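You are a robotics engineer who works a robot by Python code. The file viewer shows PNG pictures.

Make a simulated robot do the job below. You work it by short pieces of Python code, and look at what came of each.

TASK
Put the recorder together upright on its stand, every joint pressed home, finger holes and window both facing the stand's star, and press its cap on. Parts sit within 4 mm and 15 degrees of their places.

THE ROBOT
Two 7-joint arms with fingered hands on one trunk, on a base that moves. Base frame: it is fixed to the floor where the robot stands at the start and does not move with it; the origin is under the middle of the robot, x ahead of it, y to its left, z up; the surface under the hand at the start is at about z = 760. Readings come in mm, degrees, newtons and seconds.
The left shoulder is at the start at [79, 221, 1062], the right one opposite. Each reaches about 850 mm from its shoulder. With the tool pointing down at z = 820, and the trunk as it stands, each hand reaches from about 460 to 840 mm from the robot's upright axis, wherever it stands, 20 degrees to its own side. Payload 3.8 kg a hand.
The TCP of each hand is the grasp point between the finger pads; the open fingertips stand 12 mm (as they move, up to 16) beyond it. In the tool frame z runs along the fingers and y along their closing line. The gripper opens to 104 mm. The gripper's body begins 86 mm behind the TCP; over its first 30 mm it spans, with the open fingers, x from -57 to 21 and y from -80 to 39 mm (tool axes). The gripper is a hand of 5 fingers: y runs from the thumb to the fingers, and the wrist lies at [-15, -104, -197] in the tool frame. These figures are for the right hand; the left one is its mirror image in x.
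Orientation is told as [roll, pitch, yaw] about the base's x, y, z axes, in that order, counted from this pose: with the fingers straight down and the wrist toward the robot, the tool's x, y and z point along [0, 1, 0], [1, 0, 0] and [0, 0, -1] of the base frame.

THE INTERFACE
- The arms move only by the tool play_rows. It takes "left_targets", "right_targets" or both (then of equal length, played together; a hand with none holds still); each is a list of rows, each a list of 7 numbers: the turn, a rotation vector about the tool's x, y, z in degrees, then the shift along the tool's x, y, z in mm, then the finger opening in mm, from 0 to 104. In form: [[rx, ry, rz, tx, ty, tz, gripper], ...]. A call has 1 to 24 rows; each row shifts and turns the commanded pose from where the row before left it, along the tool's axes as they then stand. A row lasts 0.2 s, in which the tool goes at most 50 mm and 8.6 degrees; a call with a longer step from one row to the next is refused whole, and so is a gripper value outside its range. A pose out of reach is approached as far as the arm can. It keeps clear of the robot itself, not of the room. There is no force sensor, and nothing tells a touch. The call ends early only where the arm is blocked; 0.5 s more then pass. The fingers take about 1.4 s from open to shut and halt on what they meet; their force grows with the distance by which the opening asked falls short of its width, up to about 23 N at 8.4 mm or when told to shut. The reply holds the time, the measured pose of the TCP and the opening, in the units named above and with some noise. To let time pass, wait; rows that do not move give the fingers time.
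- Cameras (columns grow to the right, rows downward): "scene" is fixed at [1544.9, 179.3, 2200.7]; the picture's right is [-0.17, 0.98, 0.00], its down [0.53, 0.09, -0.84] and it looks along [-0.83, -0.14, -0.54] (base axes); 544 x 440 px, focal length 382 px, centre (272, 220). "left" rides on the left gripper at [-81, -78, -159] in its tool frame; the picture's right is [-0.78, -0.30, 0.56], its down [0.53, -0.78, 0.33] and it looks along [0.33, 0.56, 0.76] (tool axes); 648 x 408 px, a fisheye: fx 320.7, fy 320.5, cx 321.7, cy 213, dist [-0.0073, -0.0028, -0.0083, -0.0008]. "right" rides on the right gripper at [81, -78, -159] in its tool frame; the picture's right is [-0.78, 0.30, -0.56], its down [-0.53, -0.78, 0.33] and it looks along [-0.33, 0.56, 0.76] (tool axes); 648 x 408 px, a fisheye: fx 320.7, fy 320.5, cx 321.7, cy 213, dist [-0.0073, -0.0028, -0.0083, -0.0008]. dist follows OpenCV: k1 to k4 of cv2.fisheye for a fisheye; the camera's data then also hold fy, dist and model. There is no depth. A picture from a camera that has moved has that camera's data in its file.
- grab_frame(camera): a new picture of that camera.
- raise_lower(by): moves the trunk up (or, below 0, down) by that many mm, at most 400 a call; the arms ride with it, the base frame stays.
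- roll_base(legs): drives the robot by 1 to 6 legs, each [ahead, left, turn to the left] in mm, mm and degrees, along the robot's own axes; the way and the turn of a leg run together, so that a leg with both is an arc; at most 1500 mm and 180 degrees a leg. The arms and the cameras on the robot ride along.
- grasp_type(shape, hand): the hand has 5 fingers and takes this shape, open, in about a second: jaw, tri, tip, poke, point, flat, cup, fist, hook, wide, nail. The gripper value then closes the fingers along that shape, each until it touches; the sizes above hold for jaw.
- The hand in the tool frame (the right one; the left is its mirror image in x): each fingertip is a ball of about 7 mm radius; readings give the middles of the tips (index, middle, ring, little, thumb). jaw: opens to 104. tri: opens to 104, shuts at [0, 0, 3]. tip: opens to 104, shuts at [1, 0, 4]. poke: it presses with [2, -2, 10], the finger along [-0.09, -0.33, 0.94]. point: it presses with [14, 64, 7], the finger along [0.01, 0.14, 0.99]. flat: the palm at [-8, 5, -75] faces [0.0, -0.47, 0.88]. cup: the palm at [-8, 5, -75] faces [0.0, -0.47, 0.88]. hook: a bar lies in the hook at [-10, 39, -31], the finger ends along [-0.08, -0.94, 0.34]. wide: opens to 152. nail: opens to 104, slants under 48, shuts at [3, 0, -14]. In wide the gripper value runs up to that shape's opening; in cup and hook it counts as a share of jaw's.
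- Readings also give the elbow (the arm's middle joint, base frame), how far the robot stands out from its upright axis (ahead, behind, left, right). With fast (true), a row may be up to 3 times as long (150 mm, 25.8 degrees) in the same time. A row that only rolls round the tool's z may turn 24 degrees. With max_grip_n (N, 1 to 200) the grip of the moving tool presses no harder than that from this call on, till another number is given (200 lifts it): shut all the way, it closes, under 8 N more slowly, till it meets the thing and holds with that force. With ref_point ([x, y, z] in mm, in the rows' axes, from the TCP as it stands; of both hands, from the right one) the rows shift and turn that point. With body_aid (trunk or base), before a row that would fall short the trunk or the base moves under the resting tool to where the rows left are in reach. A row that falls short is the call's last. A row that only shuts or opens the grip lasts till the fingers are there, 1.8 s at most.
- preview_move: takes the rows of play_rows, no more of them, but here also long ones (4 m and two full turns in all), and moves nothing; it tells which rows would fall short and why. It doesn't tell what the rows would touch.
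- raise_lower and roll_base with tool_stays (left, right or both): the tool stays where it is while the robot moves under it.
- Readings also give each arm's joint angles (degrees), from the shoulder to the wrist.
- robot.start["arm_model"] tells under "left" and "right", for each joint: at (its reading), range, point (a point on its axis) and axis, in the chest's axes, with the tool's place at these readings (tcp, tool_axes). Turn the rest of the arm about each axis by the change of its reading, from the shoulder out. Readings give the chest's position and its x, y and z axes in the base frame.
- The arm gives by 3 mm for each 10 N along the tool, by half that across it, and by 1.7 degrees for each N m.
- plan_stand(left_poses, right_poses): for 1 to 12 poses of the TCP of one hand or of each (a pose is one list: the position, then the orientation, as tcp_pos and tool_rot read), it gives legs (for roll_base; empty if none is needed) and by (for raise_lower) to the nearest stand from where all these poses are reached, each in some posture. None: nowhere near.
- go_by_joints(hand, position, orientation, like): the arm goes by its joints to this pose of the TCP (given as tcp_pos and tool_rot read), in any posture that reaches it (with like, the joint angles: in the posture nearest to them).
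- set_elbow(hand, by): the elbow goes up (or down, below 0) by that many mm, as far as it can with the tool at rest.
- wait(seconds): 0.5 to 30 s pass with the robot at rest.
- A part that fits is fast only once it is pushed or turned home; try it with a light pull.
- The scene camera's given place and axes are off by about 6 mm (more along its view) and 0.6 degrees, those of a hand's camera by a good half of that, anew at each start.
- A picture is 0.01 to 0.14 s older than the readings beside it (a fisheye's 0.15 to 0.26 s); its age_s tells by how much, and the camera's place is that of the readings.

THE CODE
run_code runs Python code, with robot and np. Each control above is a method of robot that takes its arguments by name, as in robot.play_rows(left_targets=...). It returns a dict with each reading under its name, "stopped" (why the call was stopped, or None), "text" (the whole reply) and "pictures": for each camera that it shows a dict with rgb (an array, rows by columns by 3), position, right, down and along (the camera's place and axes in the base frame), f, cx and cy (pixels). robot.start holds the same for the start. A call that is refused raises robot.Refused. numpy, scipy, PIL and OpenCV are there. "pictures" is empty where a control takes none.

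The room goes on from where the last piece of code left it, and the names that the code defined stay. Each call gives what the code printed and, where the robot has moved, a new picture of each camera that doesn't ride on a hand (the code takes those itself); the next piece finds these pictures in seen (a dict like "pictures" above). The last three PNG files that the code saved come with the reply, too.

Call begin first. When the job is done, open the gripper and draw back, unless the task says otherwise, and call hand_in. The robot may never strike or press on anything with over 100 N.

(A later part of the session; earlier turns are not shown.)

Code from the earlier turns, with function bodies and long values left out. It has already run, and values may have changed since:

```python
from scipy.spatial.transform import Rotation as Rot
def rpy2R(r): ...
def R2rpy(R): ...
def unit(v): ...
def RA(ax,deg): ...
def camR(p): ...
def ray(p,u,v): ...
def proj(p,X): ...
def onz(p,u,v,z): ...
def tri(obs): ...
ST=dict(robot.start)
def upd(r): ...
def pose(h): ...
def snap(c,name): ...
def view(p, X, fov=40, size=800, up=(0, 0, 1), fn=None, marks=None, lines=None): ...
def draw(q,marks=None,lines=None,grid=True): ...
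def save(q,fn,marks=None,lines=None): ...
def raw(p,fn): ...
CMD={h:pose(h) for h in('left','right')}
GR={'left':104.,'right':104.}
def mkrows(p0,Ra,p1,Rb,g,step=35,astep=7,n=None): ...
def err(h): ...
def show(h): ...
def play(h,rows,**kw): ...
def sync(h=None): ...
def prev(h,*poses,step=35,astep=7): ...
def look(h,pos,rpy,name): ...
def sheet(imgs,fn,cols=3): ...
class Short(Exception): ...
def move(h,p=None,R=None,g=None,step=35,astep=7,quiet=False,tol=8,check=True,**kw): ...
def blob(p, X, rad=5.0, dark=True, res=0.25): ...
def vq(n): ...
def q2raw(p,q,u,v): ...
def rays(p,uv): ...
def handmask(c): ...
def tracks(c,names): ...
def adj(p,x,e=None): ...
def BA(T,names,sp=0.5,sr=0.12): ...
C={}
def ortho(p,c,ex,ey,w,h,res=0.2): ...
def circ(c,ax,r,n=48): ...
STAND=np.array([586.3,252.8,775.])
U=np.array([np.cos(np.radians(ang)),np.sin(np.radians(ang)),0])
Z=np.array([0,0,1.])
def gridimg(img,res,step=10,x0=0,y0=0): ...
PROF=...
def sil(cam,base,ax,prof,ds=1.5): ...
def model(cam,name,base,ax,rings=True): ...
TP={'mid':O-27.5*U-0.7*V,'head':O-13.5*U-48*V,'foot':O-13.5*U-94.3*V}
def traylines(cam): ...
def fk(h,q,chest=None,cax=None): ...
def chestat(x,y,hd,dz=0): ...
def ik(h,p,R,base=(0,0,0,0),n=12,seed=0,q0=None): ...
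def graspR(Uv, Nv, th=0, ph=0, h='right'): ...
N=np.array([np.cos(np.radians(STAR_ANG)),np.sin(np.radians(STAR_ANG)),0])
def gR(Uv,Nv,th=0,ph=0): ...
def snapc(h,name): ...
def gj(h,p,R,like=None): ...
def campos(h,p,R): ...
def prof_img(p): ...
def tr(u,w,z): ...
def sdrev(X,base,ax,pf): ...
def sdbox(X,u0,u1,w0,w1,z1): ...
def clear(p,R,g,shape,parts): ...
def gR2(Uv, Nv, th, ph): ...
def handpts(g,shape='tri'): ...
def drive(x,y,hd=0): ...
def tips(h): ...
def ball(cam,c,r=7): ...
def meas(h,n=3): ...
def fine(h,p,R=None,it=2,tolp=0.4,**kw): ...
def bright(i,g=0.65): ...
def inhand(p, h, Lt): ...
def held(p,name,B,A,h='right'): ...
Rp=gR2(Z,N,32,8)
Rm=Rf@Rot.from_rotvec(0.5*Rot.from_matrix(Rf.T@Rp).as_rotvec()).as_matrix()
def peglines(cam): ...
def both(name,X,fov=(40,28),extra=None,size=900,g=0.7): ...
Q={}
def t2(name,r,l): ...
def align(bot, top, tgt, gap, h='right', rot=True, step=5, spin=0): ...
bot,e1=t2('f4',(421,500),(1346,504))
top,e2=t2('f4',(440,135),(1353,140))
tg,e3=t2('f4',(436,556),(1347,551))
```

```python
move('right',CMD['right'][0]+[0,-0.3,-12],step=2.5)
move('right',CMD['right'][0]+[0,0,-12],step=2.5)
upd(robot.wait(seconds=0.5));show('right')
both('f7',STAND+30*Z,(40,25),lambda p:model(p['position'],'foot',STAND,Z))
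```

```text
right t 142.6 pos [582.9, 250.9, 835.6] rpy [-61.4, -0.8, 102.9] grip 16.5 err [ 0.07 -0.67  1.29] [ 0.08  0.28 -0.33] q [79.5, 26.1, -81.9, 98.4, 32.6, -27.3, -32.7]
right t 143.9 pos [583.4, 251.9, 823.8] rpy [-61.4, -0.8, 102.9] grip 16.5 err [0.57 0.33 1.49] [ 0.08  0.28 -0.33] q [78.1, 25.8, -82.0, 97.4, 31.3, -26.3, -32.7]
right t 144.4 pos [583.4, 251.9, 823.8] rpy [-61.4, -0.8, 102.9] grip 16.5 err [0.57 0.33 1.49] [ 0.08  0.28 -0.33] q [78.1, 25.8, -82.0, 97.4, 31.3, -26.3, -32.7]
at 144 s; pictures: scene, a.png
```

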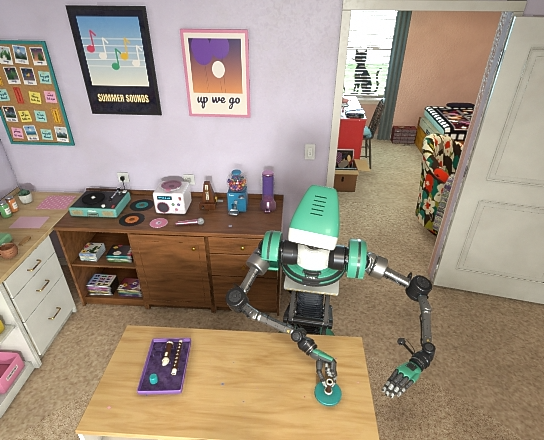

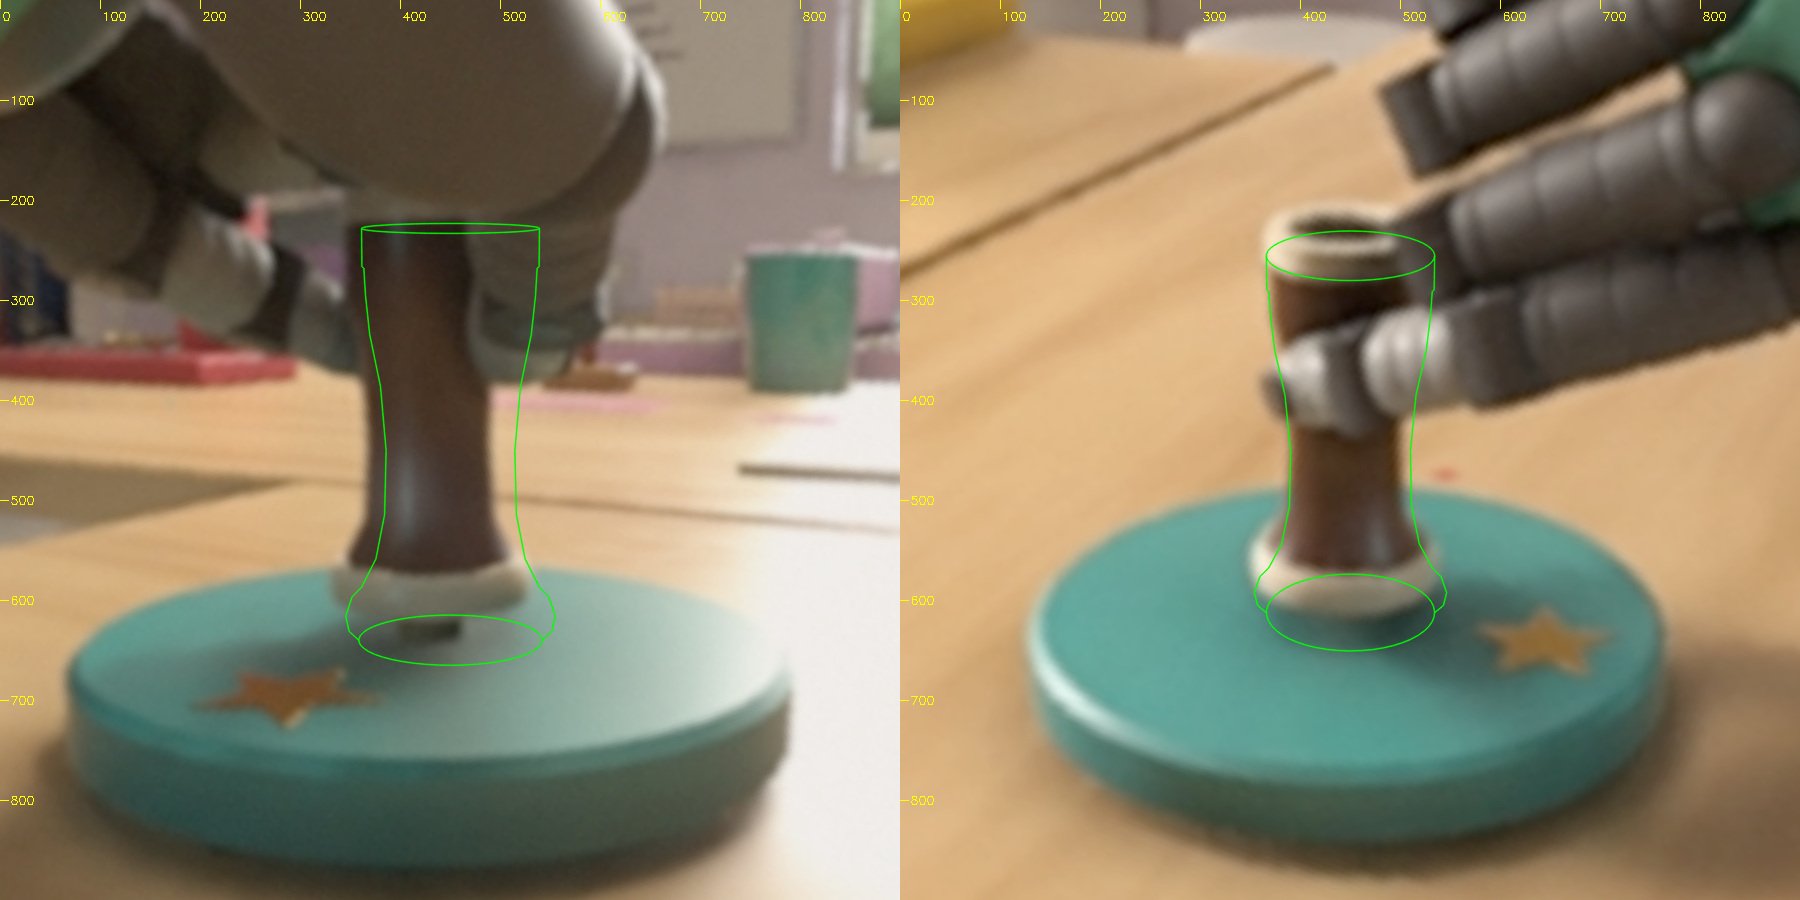

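```python
for i in range(3):
    move('right',CMD['right'][0]+[0,0,-3.3],step=2,quiet=True);upd(robot.wait(seconds=0.5));show('right')
both('f8',STAND+30*Z,(40,25),lambda p:model(p['position'],'foot',STAND,Z))
```

```text
right t 145.6 pos [582.2, 251.6, 820.5] rpy [-61.4, -0.8, 102.9] grip 16.5 err [-0.63  0.03  1.49] [ 0.08  0.28 -0.33] q [77.5, 25.8, -82.0, 97.2, 30.8, -26.0, -32.7]
right t 146.8 pos [581.8, 251.7, 817.5] rpy [-61.5, -0.9, 103.0] grip 16.1 err [-1.03  0.13  1.79] [ 0.2   0.2  -0.23] q [77.1, 25.6, -81.9, 97.0, 30.3, -25.9, -32.7]
right t 147.9 pos [582.3, 252.1, 816.2] rpy [-61.8, -0.6, 103.0] grip 16.1 err [-0.53  0.53  3.79] [-0.02 -0.16 -0.23] q [76.8, 25.6, -81.8, 96.9, 29.7, -25.7, -32.8]
at 148 s; pictures: scene, a.png
```

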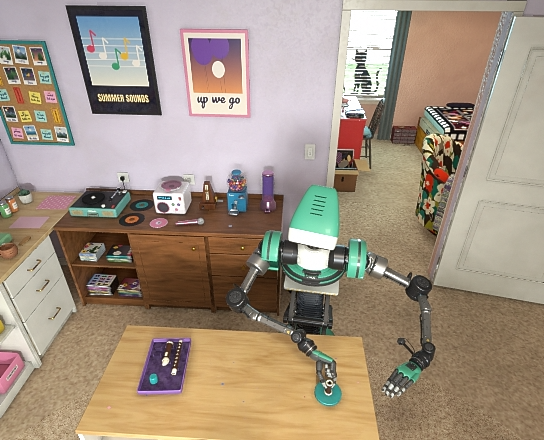

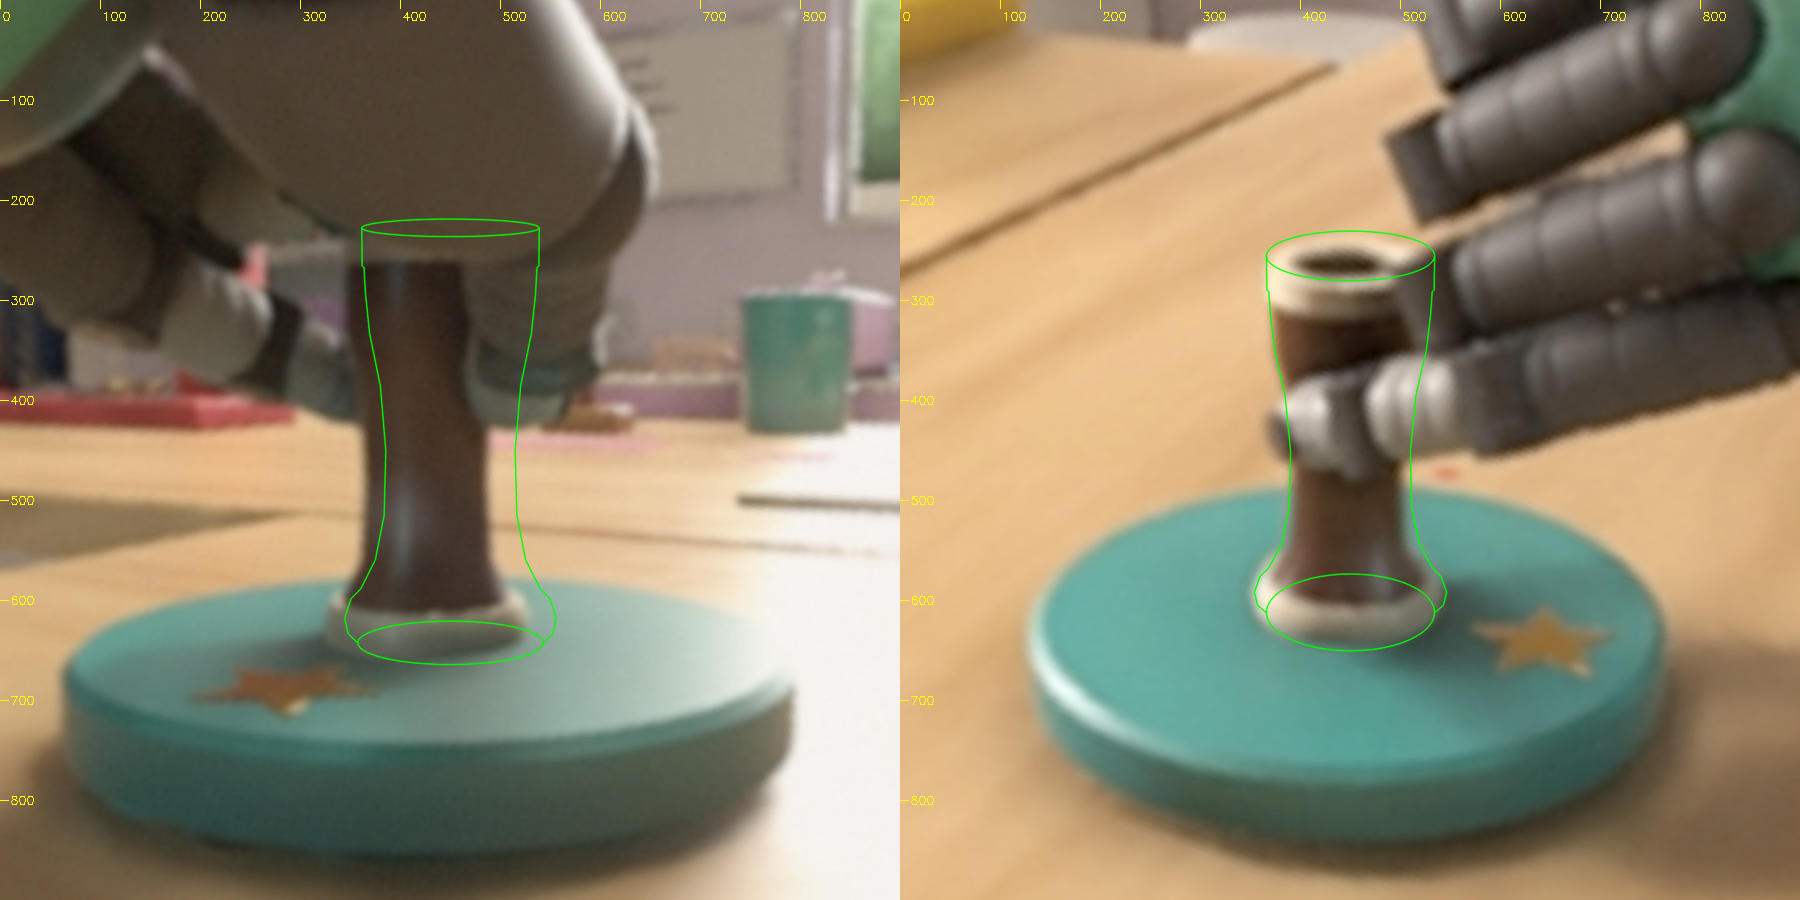

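```python
move('right',CMD['right'][0]+[0,0,2.5],quiet=True)
move('right',g=36);upd(robot.wait(seconds=0.5))
zt=CMD['right'][1][:,2];hz=unit([zt[0],zt[1],0])
move('right',CMD['right'][0]-35*hz+5*Z,step=6)
move('right',CMD['right'][0]-20*hz+60*Z,step=15)
upd(robot.wait(seconds=0.5))
both('f9',STAND+35*Z,(32,22),lambda p:model(p['position'],'foot',STAND,Z))
```

```text
right t 149.8 pos [581.7, 252.6, 815.9] rpy [-61.6, -0.5, 103.0] grip 36.7 err [-1.13  1.03  0.99] [-0.16  0.02 -0.23] q [76.9, 25.6, -82.0, 97.0, 29.9, -26.0, -32.8]
right t 152.6 pos [548.8, 244.4, 820.6] rpy [-61.6, -0.5, 103.0] grip 36.7 err [-0.01  1.05  0.69] [-0.16  0.02 -0.23] q [73.4, 29.0, -79.8, 105.7, 25.2, -30.8, -30.1]
right t 154.0 pos [528.3, 240.3, 882.2] rpy [-61.6, -0.5, 103.0] grip 36.7 err [-1.07  1.64  2.29] [-0.16  0.02 -0.23] q [79.7, 31.7, -78.4, 114.0, 30.6, -37.7, -28.1]
at 155 s; pictures: scene, a.png
```

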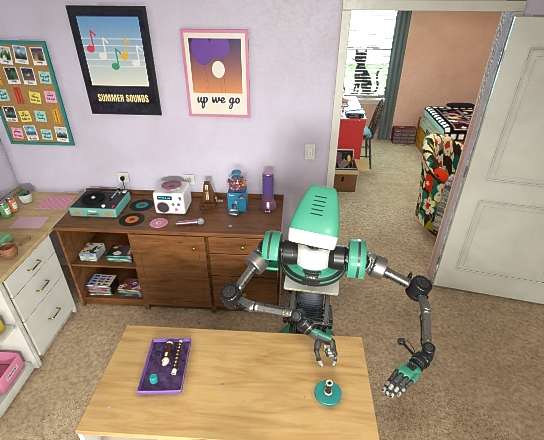

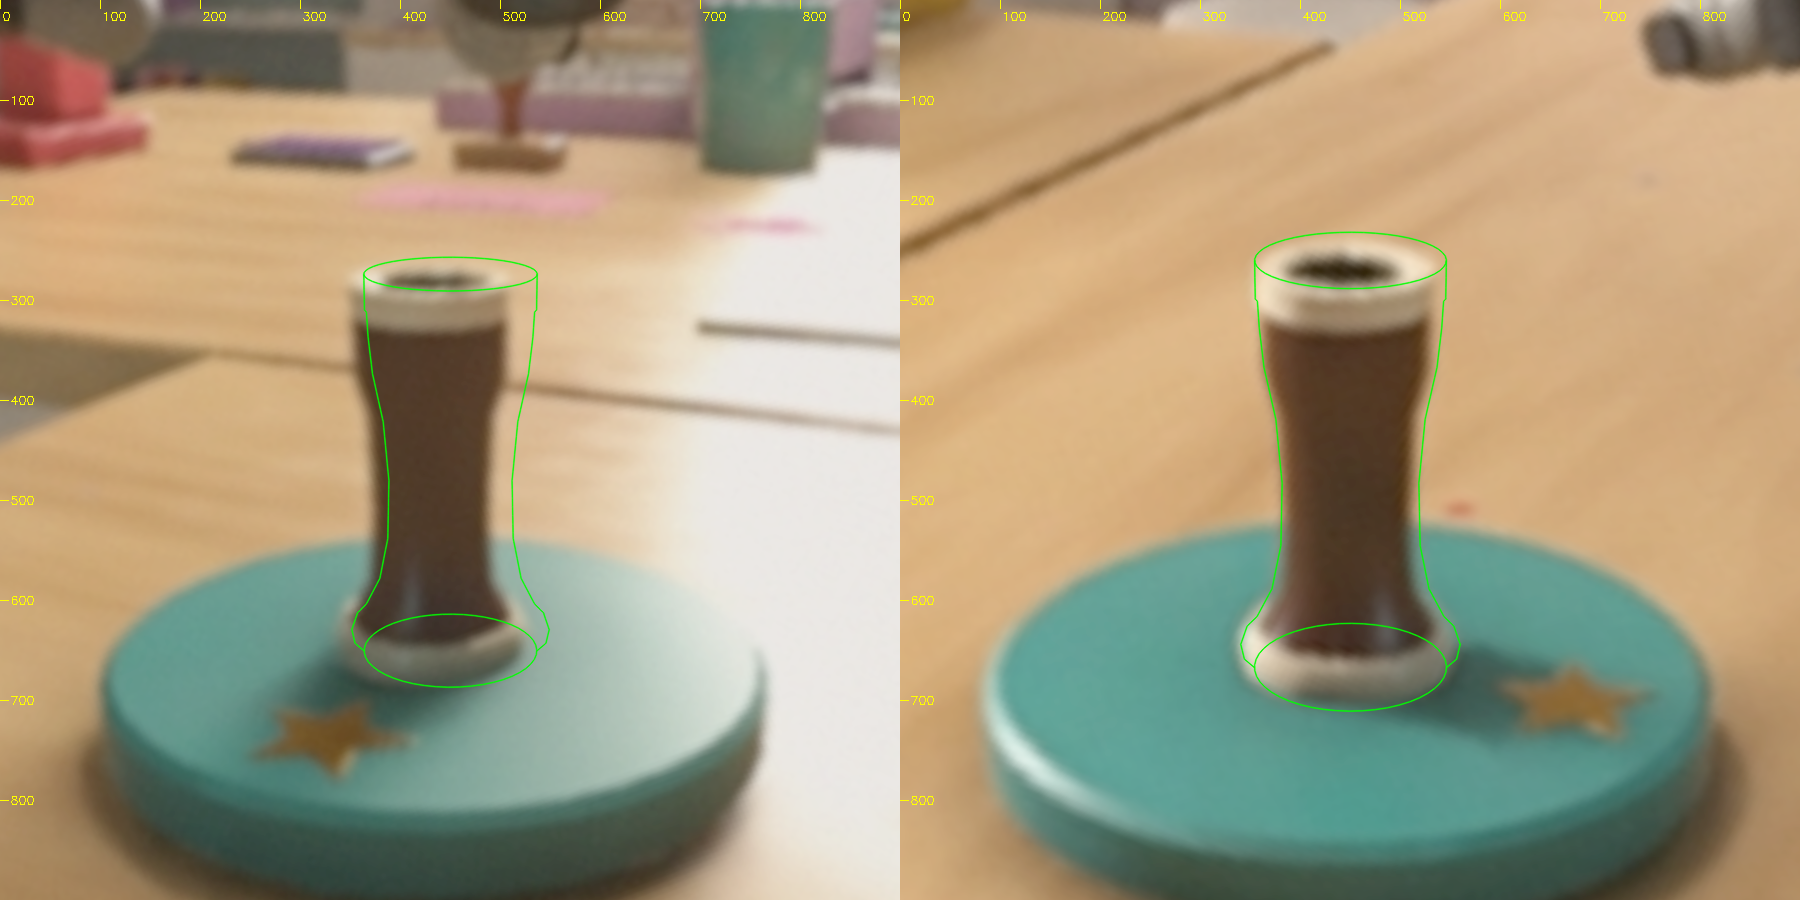

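```python
PROF['foot']=[(s_*62/64,r_-0.3) for s_,r_ in PROF['foot']]
FOOTTOP=t2('f9',(431,281),(1343,268))[0];print(FOOTTOP)
for ph in(-12,-8,-4,0,4):
    R=gR2(U,Z,0,ph);p=TP['mid']+82*U-R[:,2]*3.5
    print(ph,{k:float(v) for k,v in clear(p,R,30,'tri',['mid','head']).items()})
move('right',[540,220,960],Rp,step=20)
move('left',[520,480,1010],rpy2R([0,-30,-30]))
drive(22,-290)
```

```text
[585.65 255.7  838.01]
-12 {'wallL': -2.3, 'mid': 4.0, 'head': 5.3, 'floor': 9.1, 'h1L': 13.4}
-8 {'wallL': -0.1, 'mid': 4.0, 'head': 4.0, 'floor': 10.6, 'h1L': 12.8}
-4 {'wallL': 1.8, 'head': 2.5, 'mid': 4.0, 'floor': 12.2, 'h1L': 12.4}
0 {'head': 0.7, 'wallL': 3.8, 'mid': 4.0, 'h1L': 12.1, 'floor': 13.7}
4 {'head': -1.1, 'mid': 4.0, 'wallL': 5.5, 'h1L': 11.9, 'floor': 13.9}
right t 156.0 pos [540.0, 221.0, 959.8] rpy [-57.9, 0.2, 103.1] grip 36.7 err [ 0.   1.  -0.2] [-0.22  0.05 -0.  ] q [92.3, 33.7, -75.3, 113.6, 52.8, -42.9, -35.0]
left t 157.4 pos [519.2, 478.8, 1009.3] rpy [0.1, -30.0, -29.9] grip 103.6 err [-0.8 -1.2 -0.7] [ 0.08 -0.04  0.15] q [43.3, 110.6, -29.4, 114.5, -32.5, 23.2, 135.3]
base [25.1, -284.7, 0.1]  None
at 161 s; pictures: scene
```

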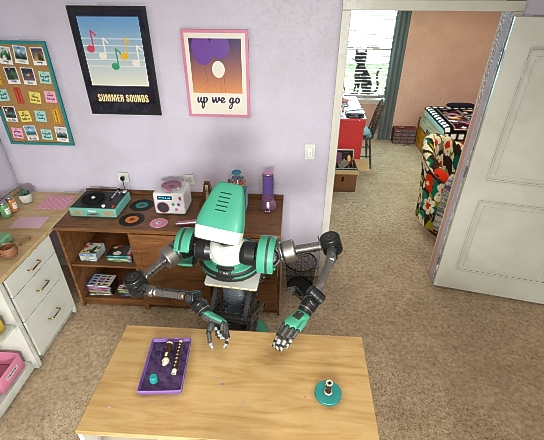

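```python
Rg=gR2(U,Z,0,-4);pg_=TP['mid']+82*U-Rg[:,2]*3.5
move('right',[580,-330,970],Rm)
upd(robot.grasp_type(shape='tri',hand='right'));GR['right']=104
move('right',pg_+120*Z,Rg)
move('right',g=28,max_grip_n=200)
move('right',pg_+35*Z,Rg,step=20)
upd(robot.wait(seconds=0.5));p=snapc('right','m1');T=tips('right');show('right');print(ST['right_fingertips'])
def tv(p,X,fov=45,size=900):
    T=tips('right');q=view(p,X,fov,size,up=Z);q['rgb']=bright(q['rgb'],.7)
    return draw(q,lines=sum([model(p['position'],k,TP[k],U) for k in INTRAY],[])+[ball(p['position'],T[i]) for i in(0,1,4)])
INTRAY=['mid','head']
sheet([tv(p,pg_-30*U,55,1100)],'a.png',1)
```

```text
right t 162.7 pos [579.2, -328.6, 972.1] rpy [-13.3, -4.5, 103.9] grip 36.7 err [-0.8  1.4  2.1] [ 0.13 -0.12  0.1 ] q [99.6, 37.7, -67.6, 87.2, 112.4, -75.4, -58.6]
right t 164.8 pos [527.9, -411.3, 910.0] rpy [-0.3, 3.7, 101.1] grip 103.8 err [-0.1  -0.62  1.01] [ 0.35 -0.24 -0.02] q [96.1, 48.5, -71.5, 95.5, 112.7, -83.2, -54.0]
right t 167.0 pos [528.8, -410.2, 909.9] rpy [-0.3, 4.0, 101.2] grip 28.2 err [0.8  0.48 0.91] [ 0.06 -0.29  0.08] q [96.2, 48.3, -71.5, 95.3, 112.7, -83.3, -54.0]
right t 168.4 pos [527.9, -410.3, 825.7] rpy [-0.2, 4.0, 101.2] grip 28.2 err [-0.1   0.38  1.71] [ 0.04 -0.2   0.07] q [88.3, 49.1, -75.2, 95.7, 108.0, -75.4, -59.0]
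right t 168.9 pos [527.5, -410.2, 826.0] rpy [-0.3, 4.0, 101.2] grip 28.2 err [-0.5   0.48  2.01] [ 0.06 -0.29  0.08] q [88.3, 49.1, -75.2, 95.8, 108.0, -75.4, -59.0]
[[8.7, 21.2, 4.0], [-9.5, 21.1, 3.7], [-25.3, -6.5, -56.0], [-35.8, -8.1, -61.5], [-0.6, -22.0, 2.9]]
at 169 s; pictures: scene, a.png
```

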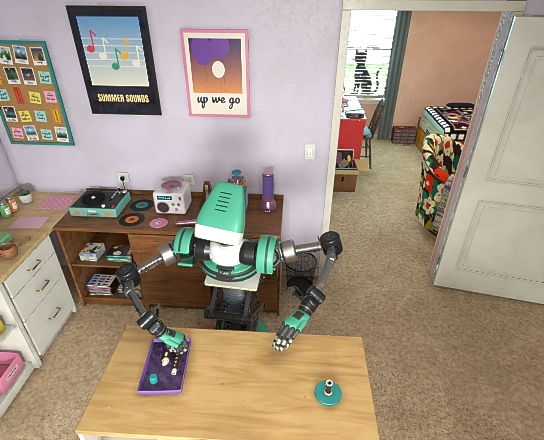

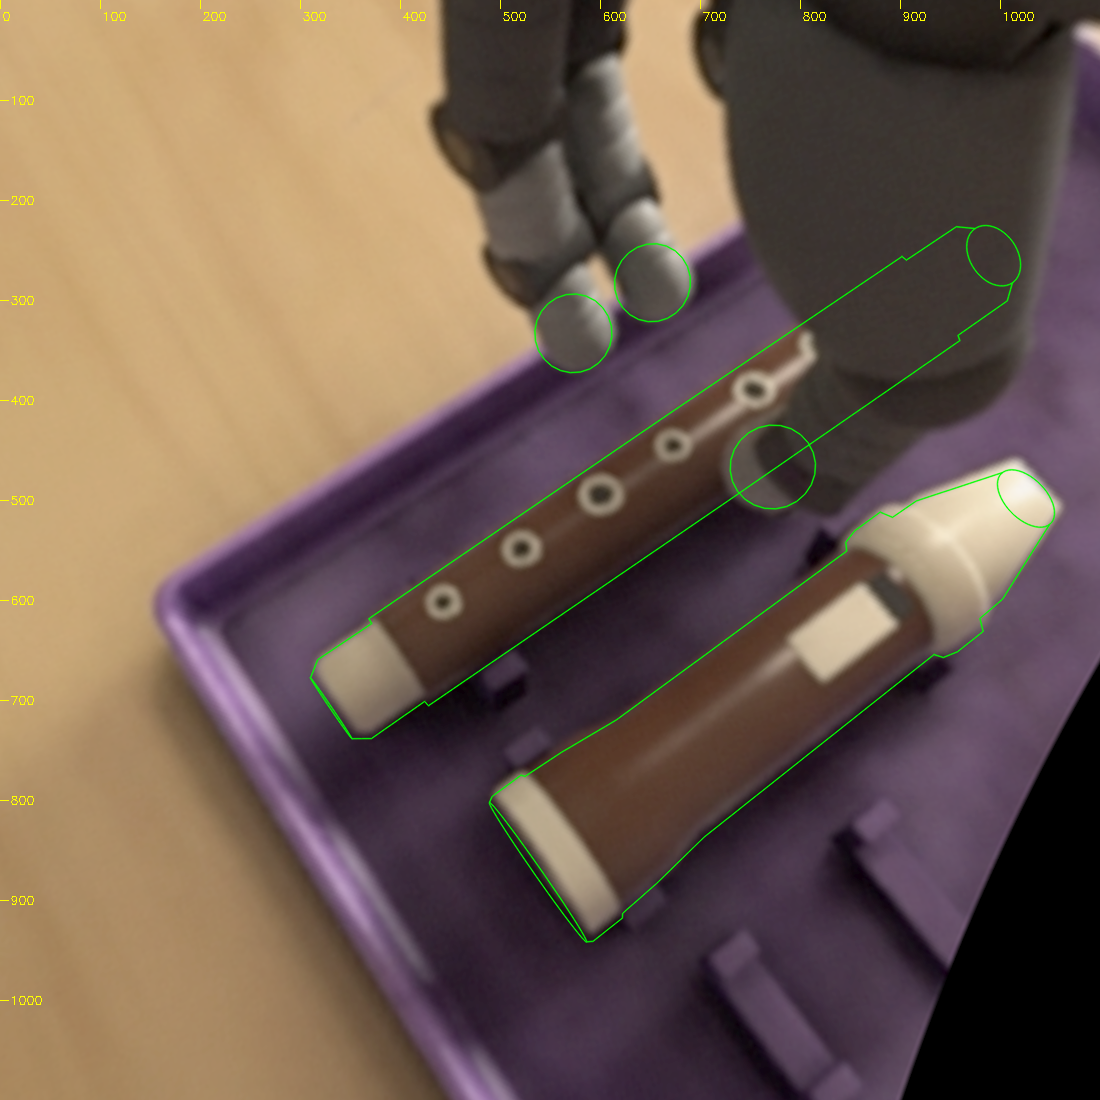

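```python
move('right',pg_+12*Z,Rg,step=8)
move('right',pg_-1.2*Z,Rg,step=4)
upd(robot.wait(seconds=0.5));p=snapc('right','m2');i1=tv(p,pg_-20*U,50)
move('right',g=0,max_grip_n=7)
upd(robot.wait(seconds=0.5))
move('right',g=0,max_grip_n=200)
upd(robot.wait(seconds=1));show('right');print(ST['right_fingertips'])
p=snapc('right','m3');i2=tv(p,pg_-20*U,50)
sheet([i1,i2],'a.png',2)
```

```text
right t 169.9 pos [527.7, -411.3, 803.0] rpy [-0.3, 3.8, 101.3] grip 28.2 err [-0.3  -0.62  2.01] [ 0.25 -0.25  0.18] q [86.0, 48.8, -75.8, 95.0, 106.6, -73.6, -60.4]
right t 171.1 pos [527.4, -411.7, 789.9] rpy [-0.3, 3.8, 101.1] grip 28.2 err [-0.6  -1.02  2.11] [ 0.25 -0.26 -0.02] q [84.7, 48.7, -76.1, 94.5, 105.9, -72.6, -61.4]
right t 172.9 pos [527.3, -411.6, 790.1] rpy [-0.3, 3.8, 101.1] grip 13.5 err [-0.7  -0.92  2.31] [ 0.25 -0.26 -0.02] q [84.7, 48.7, -76.1, 94.5, 105.9, -72.6, -61.3]
right t 174.1 pos [527.3, -411.4, 790.2] rpy [-0.4, 3.9, 101.1] grip 11.1 err [-0.7  -0.72  2.41] [ 0.18 -0.37 -0.01] q [84.7, 48.7, -76.1, 94.5, 105.9, -72.5, -61.3]
right t 175.1 pos [527.4, -411.2, 790.2] rpy [-0.3, 3.8, 101.2] grip 11.1 err [-0.6  -0.52  2.41] [ 0.25 -0.25  0.08] q [84.7, 48.7, -76.1, 94.6, 105.9, -72.5, -61.2]
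[[10.5, 12.0, 4.1], [-6.8, 13.4, 4.1], [-24.7, -4.5, -64.8], [-37.5, -5.4, -70.9], [-0.3, -17.0, 2.7]]
at 175 s; pictures: scene, a.png
```

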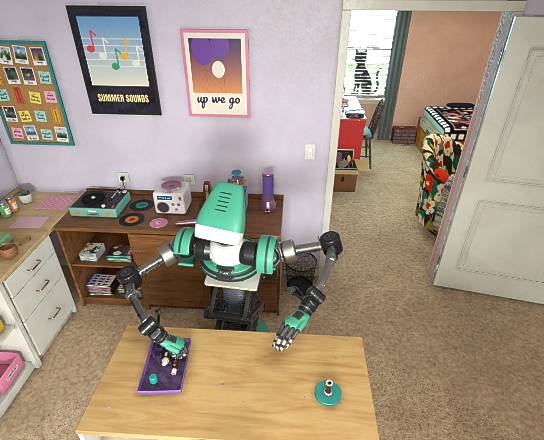

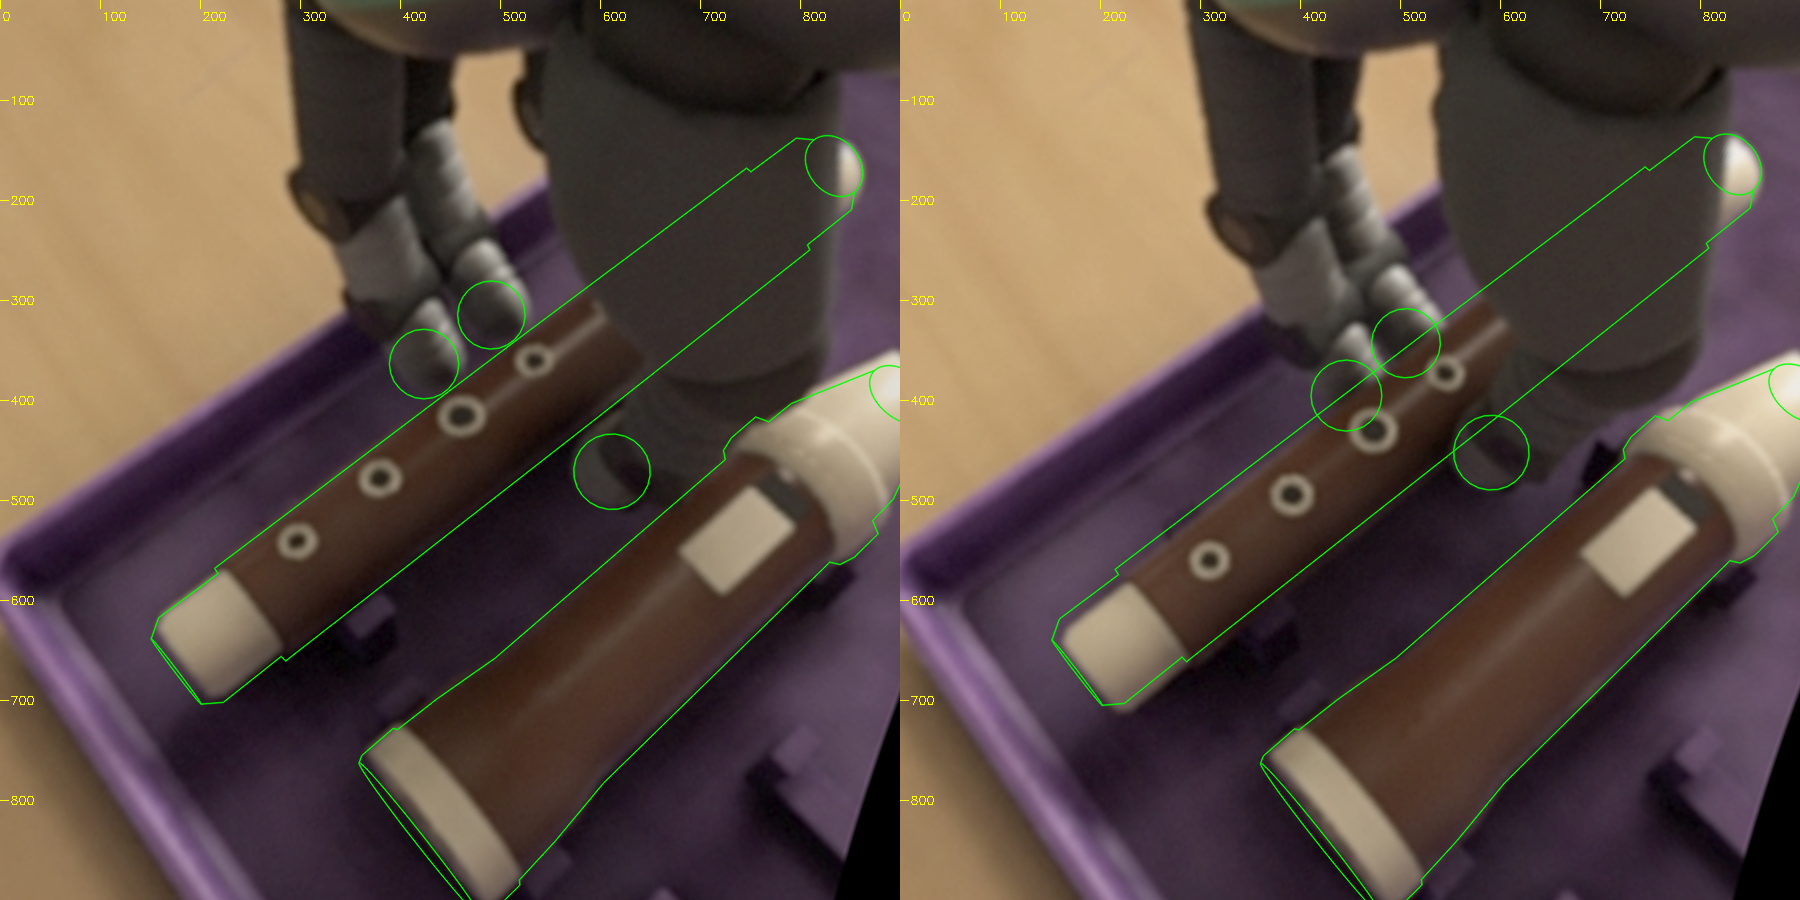

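```python
MB=Rg.T@(TP['mid']-(pg_+1.1*Z));MA=Rg.T@U
move('right',pg_+15*Z,Rg,step=3)
upd(robot.wait(seconds=0.5));p=snapc('right','m4');print(ST['right_fingertips'])
q=view(p,pose('right')[0]-20*U,50,900);q['rgb']=bright(q['rgb']);i1=draw(q,lines=held(p,'mid',MB,MA)+model(p['position'],'head',TP['head'],U))
move('right',pg_+110*Z,Rg,step=12)
upd(robot.wait(seconds=0.5));p=snapc('right','m5');print(ST['right_fingertips'])
q=view(p,pose('right')[0]-20*U,50,900);q['rgb']=bright(q['rgb']);i2=draw(q,lines=held(p,'mid',MB,MA)+model(p['position'],'head',TP['head'],U))
sheet([i1,i2],'a.png',2)
```

```text
right t 176.7 pos [529.1, -411.7, 806.3] rpy [-0.3, 3.8, 101.3] grip 10.3 err [ 1.1  -1.02  2.31] [ 0.25 -0.25  0.18] q [86.9, 48.9, -76.7, 94.9, 107.3, -73.4, -60.6]
[[8.8, 12.3, 3.7], [-6.8, 13.4, 4.1], [-24.7, -4.5, -64.8], [-37.5, -5.4, -70.9], [-0.3, -17.0, 2.7]]
right t 179.2 pos [528.2, -410.5, 900.3] rpy [-0.3, 3.8, 101.3] grip 10.8 err [0.2  0.18 1.31] [ 0.25 -0.25  0.18] q [95.3, 48.5, -72.2, 95.3, 112.2, -82.3, -54.9]
[[8.8, 12.3, 3.7], [-8.0, 13.2, 3.6], [-24.7, -4.5, -64.8], [-37.5, -5.4, -70.9], [1.0, -16.9, 3.1]]
at 180 s; pictures: scene, a.png
```

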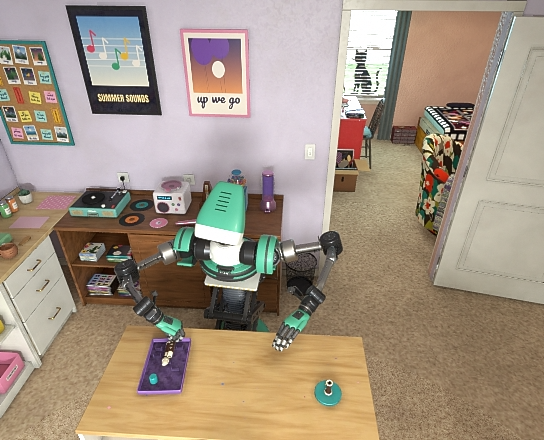

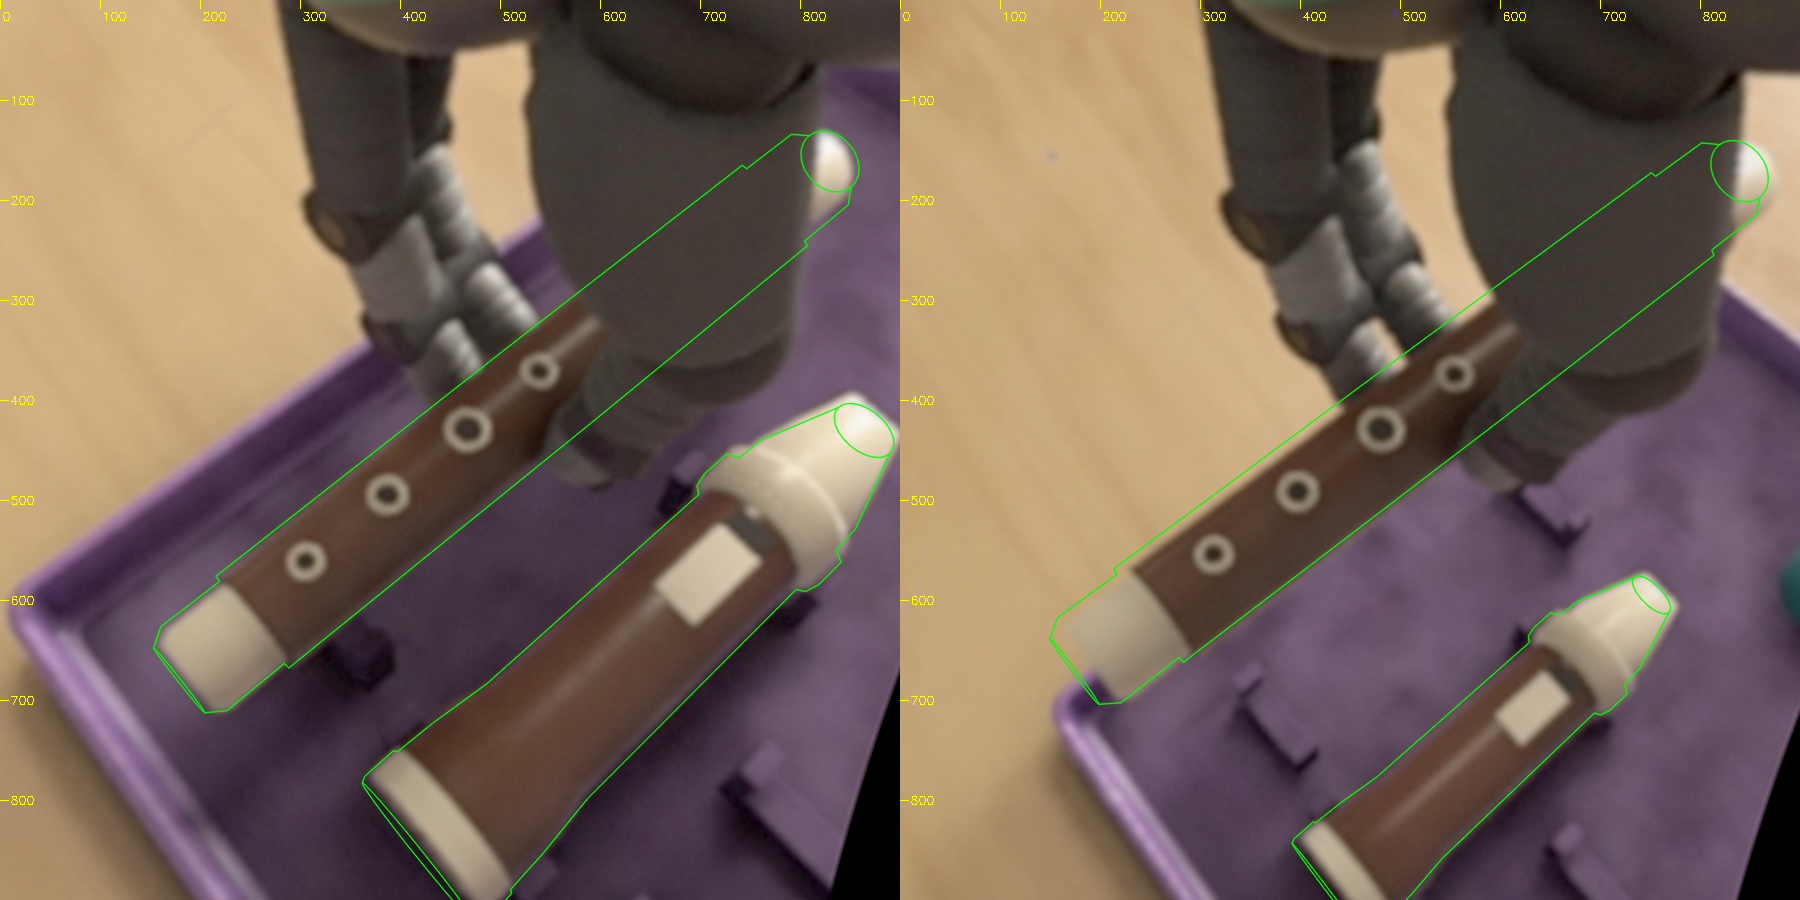

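```python
Rq=gR2(Z,N,0,-4);print(R2rpy(Rq))
def mid_R(Ra,Rb,t): return Ra@Rot.from_rotvec(t*Rot.from_matrix(Ra.T@Rb).as_rotvec()).as_matrix()
move('right',[560,-330,980],mid_R(Rg,Rq,0.4),step=20,astep=4)
move('right',[610,-220,1010],Rq,step=20,astep=4)
drive(-22,140)
move('left',[610,480,900],rpy2R([0,-50,-40]),step=25)
move('right',FOOTTOP+30*Z-Rq@MB,Rq,step=12)
upd(robot.wait(seconds=1));print(ST['right_elbow'],ST['right_fingertips'])
both('m6',FOOTTOP+75*Z,(62,44),lambda p:held(p,'mid',MB,MA)+model(p['position'],'foot',FOOTTOP-62*Z,Z),size=1000)
```

```text
[-90.    0.   91.1]
right t 182.0 pos [560.5, -330.4, 983.6] rpy [-36.1, 4.5, 96.6] grip 10.3 err [ 0.5 -0.4  3.6] [-0.07  0.    0.17] q [100.7, 48.6, -70.2, 114.4, 86.7, -61.2, -43.0]
right t 185.2 pos [611.2, -218.9, 1012.2] rpy [-90.0, -0.2, 91.2] grip 10.3 err [1.2 1.1 2.2] [0.2 0.  0.1] q [82.7, 34.0, -75.7, 119.6, -4.2, -45.0, -14.3]
base [-26.0, 138.0, -0.4]  None
left t 190.9 pos [608.2, 479.4, 899.7] rpy [-0.4, -50.0, -39.6] grip 103.6 err [-1.8 -0.6 -0.3] [-0.2   0.16  0.09] q [49.1, 75.7, -43.6, 86.1, -4.3, 33.9, 79.9]
right t 192.8 pos [580.6, 255.5, 951.6] rpy [-90.0, 0.0, 91.3] grip 10.2 err [-0.45 -0.04  1.59] [-0.   0.   0.2] q [75.3, 23.0, -77.9, 107.5, -16.6, -42.0, -11.4]
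[298.8, -168.9, 933.7] [[10.5, 12.5, 3.8], [-7.4, 12.8, 4.3], [-24.7, -4.5, -64.8], [-37.5, -5.4, -70.9], [1.0, -16.9, 3.1]]
at 194 s; pictures: scene, a.png
```

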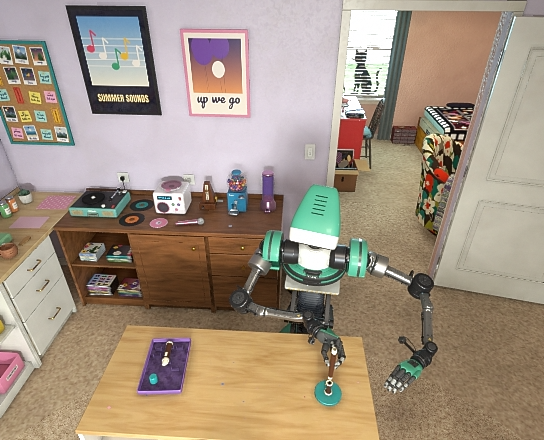

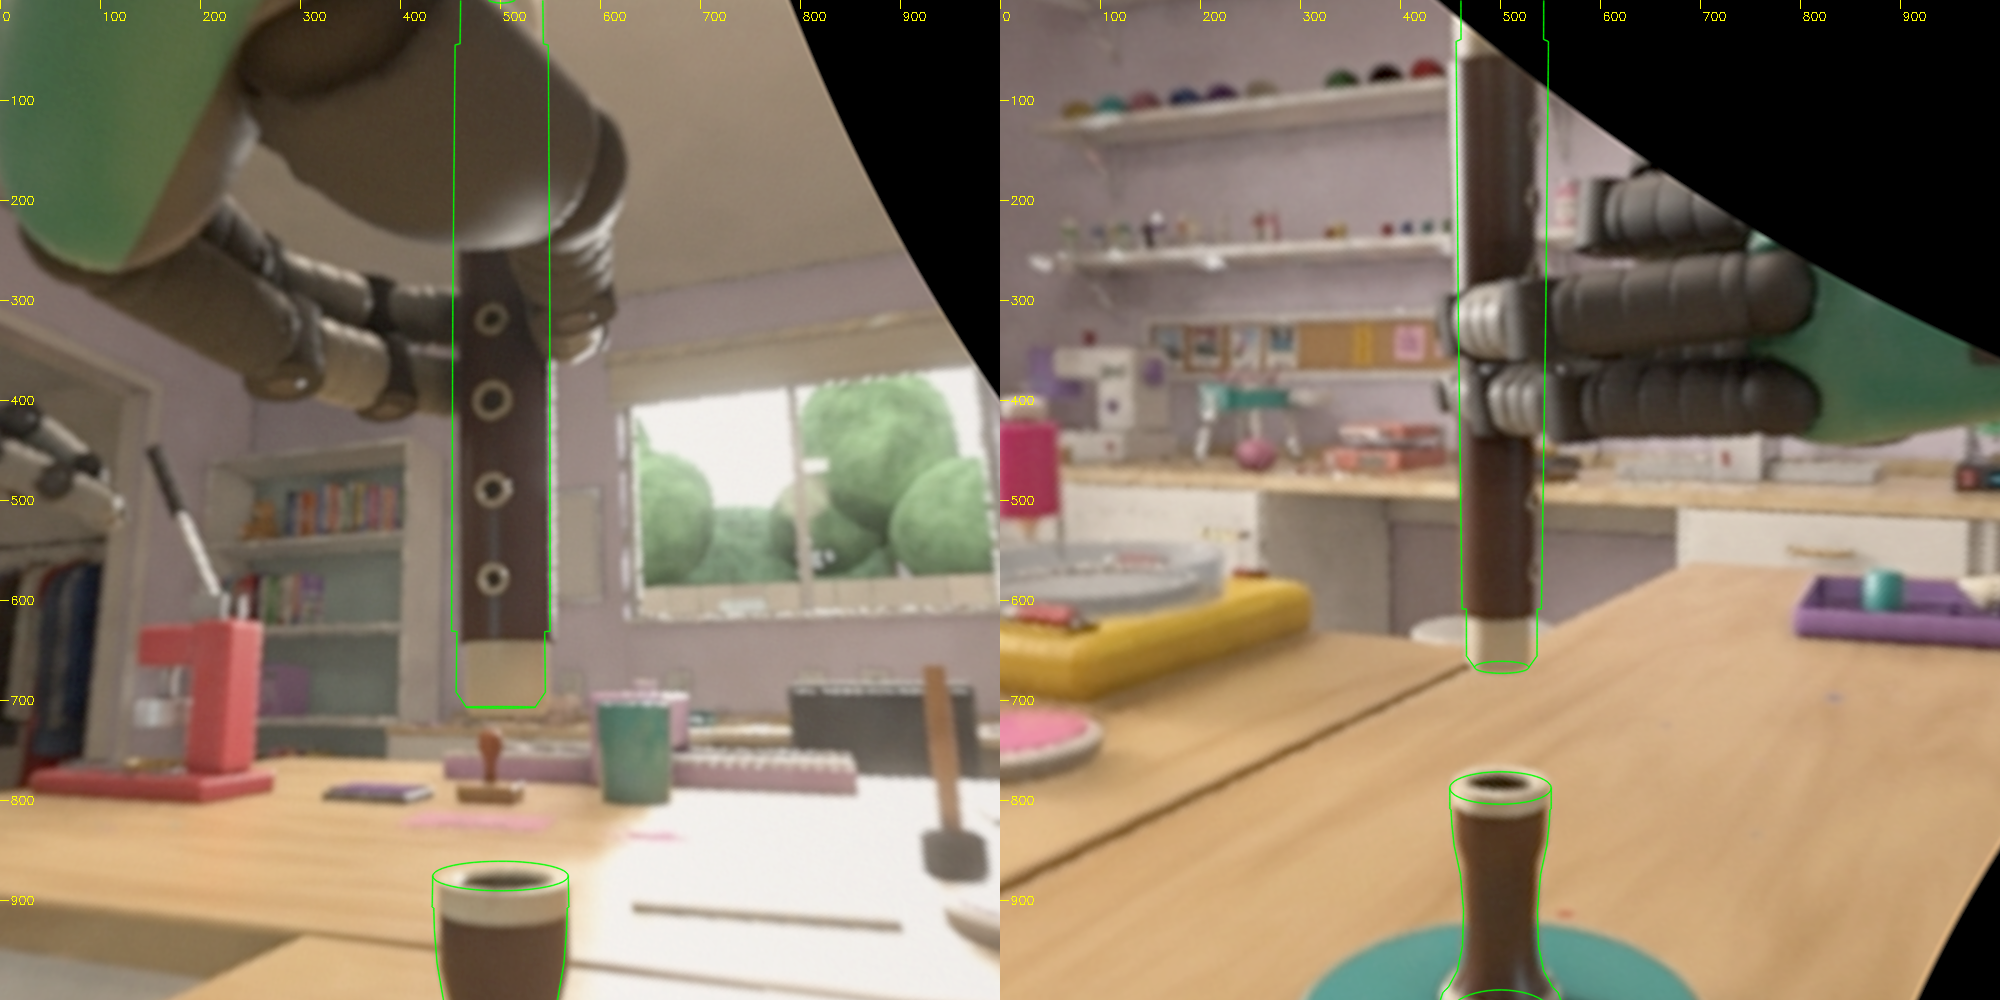

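```python
def facing(q,uv,axis_uv,X,r):
    # heading of a surface feature at uv, on a vertical cylinder of radius r whose axis is seen at axis_uv, near 3D point X
    c=q['position'];da=ray(q,*axis_uv);D=np.linalg.norm((X-c)[:2]);ctr=c[:2]+unit(da[:2])*D
    d=unit(ray(q,*uv)[:2]);b=(ctr-c[:2])@d;t=b-np.sqrt(r*r-(D*D-b*b));v=c[:2]+t*d-ctr
    return np.degrees(np.arctan2(v[1],v[0]))%360
print([facing(Q['m6r'],a,b,FOOTTOP,10.6) for a,b in[((493,578),(504.5,578)),((493,490),(504.5,490))]])
bot,e1=t2('m6',(504.5,641),(1500.5,613));top,e2=t2('m6',(504.5,270),(1498,280));tg,e3=t2('m6',(505,880),(1499,783));print(bot,top,tg,e1,e2,e3)
align(bot,top,tg,15.5+8,spin=-8)
upd(robot.wait(seconds=0.5))
both('m7',FOOTTOP+25*Z,(36,22),size=1000)
```

```text
[np.float64(193.9386685620638), np.float64(193.62618694878037)]
[586.05 254.8  883.33] [586.81 255.15 968.15] [586.37 254.7  837.76] [array([ 0.3, -1.5]), array([-0.1,  1.2])] [array([-0.1, -2.1]), array([-0.9,  1.7])] [array([ 1.2, -4.5]), array([0.6, 3.3])]
tilt 0.5651266777465153 [0.01 0.   1.  ] offset [-0.32  0.1  45.57]
right t 195.7 pos [580.7, 256.1, 928.8] rpy [-90.5, -0.2, 83.1] grip 10.2 err [-0.19  0.17  0.91] [-0.02  0.02 -0.  ] q [70.7, 17.6, -78.1, 104.4, -24.8, -51.3, -10.0]
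at 197 s; pictures: scene, a.png
```

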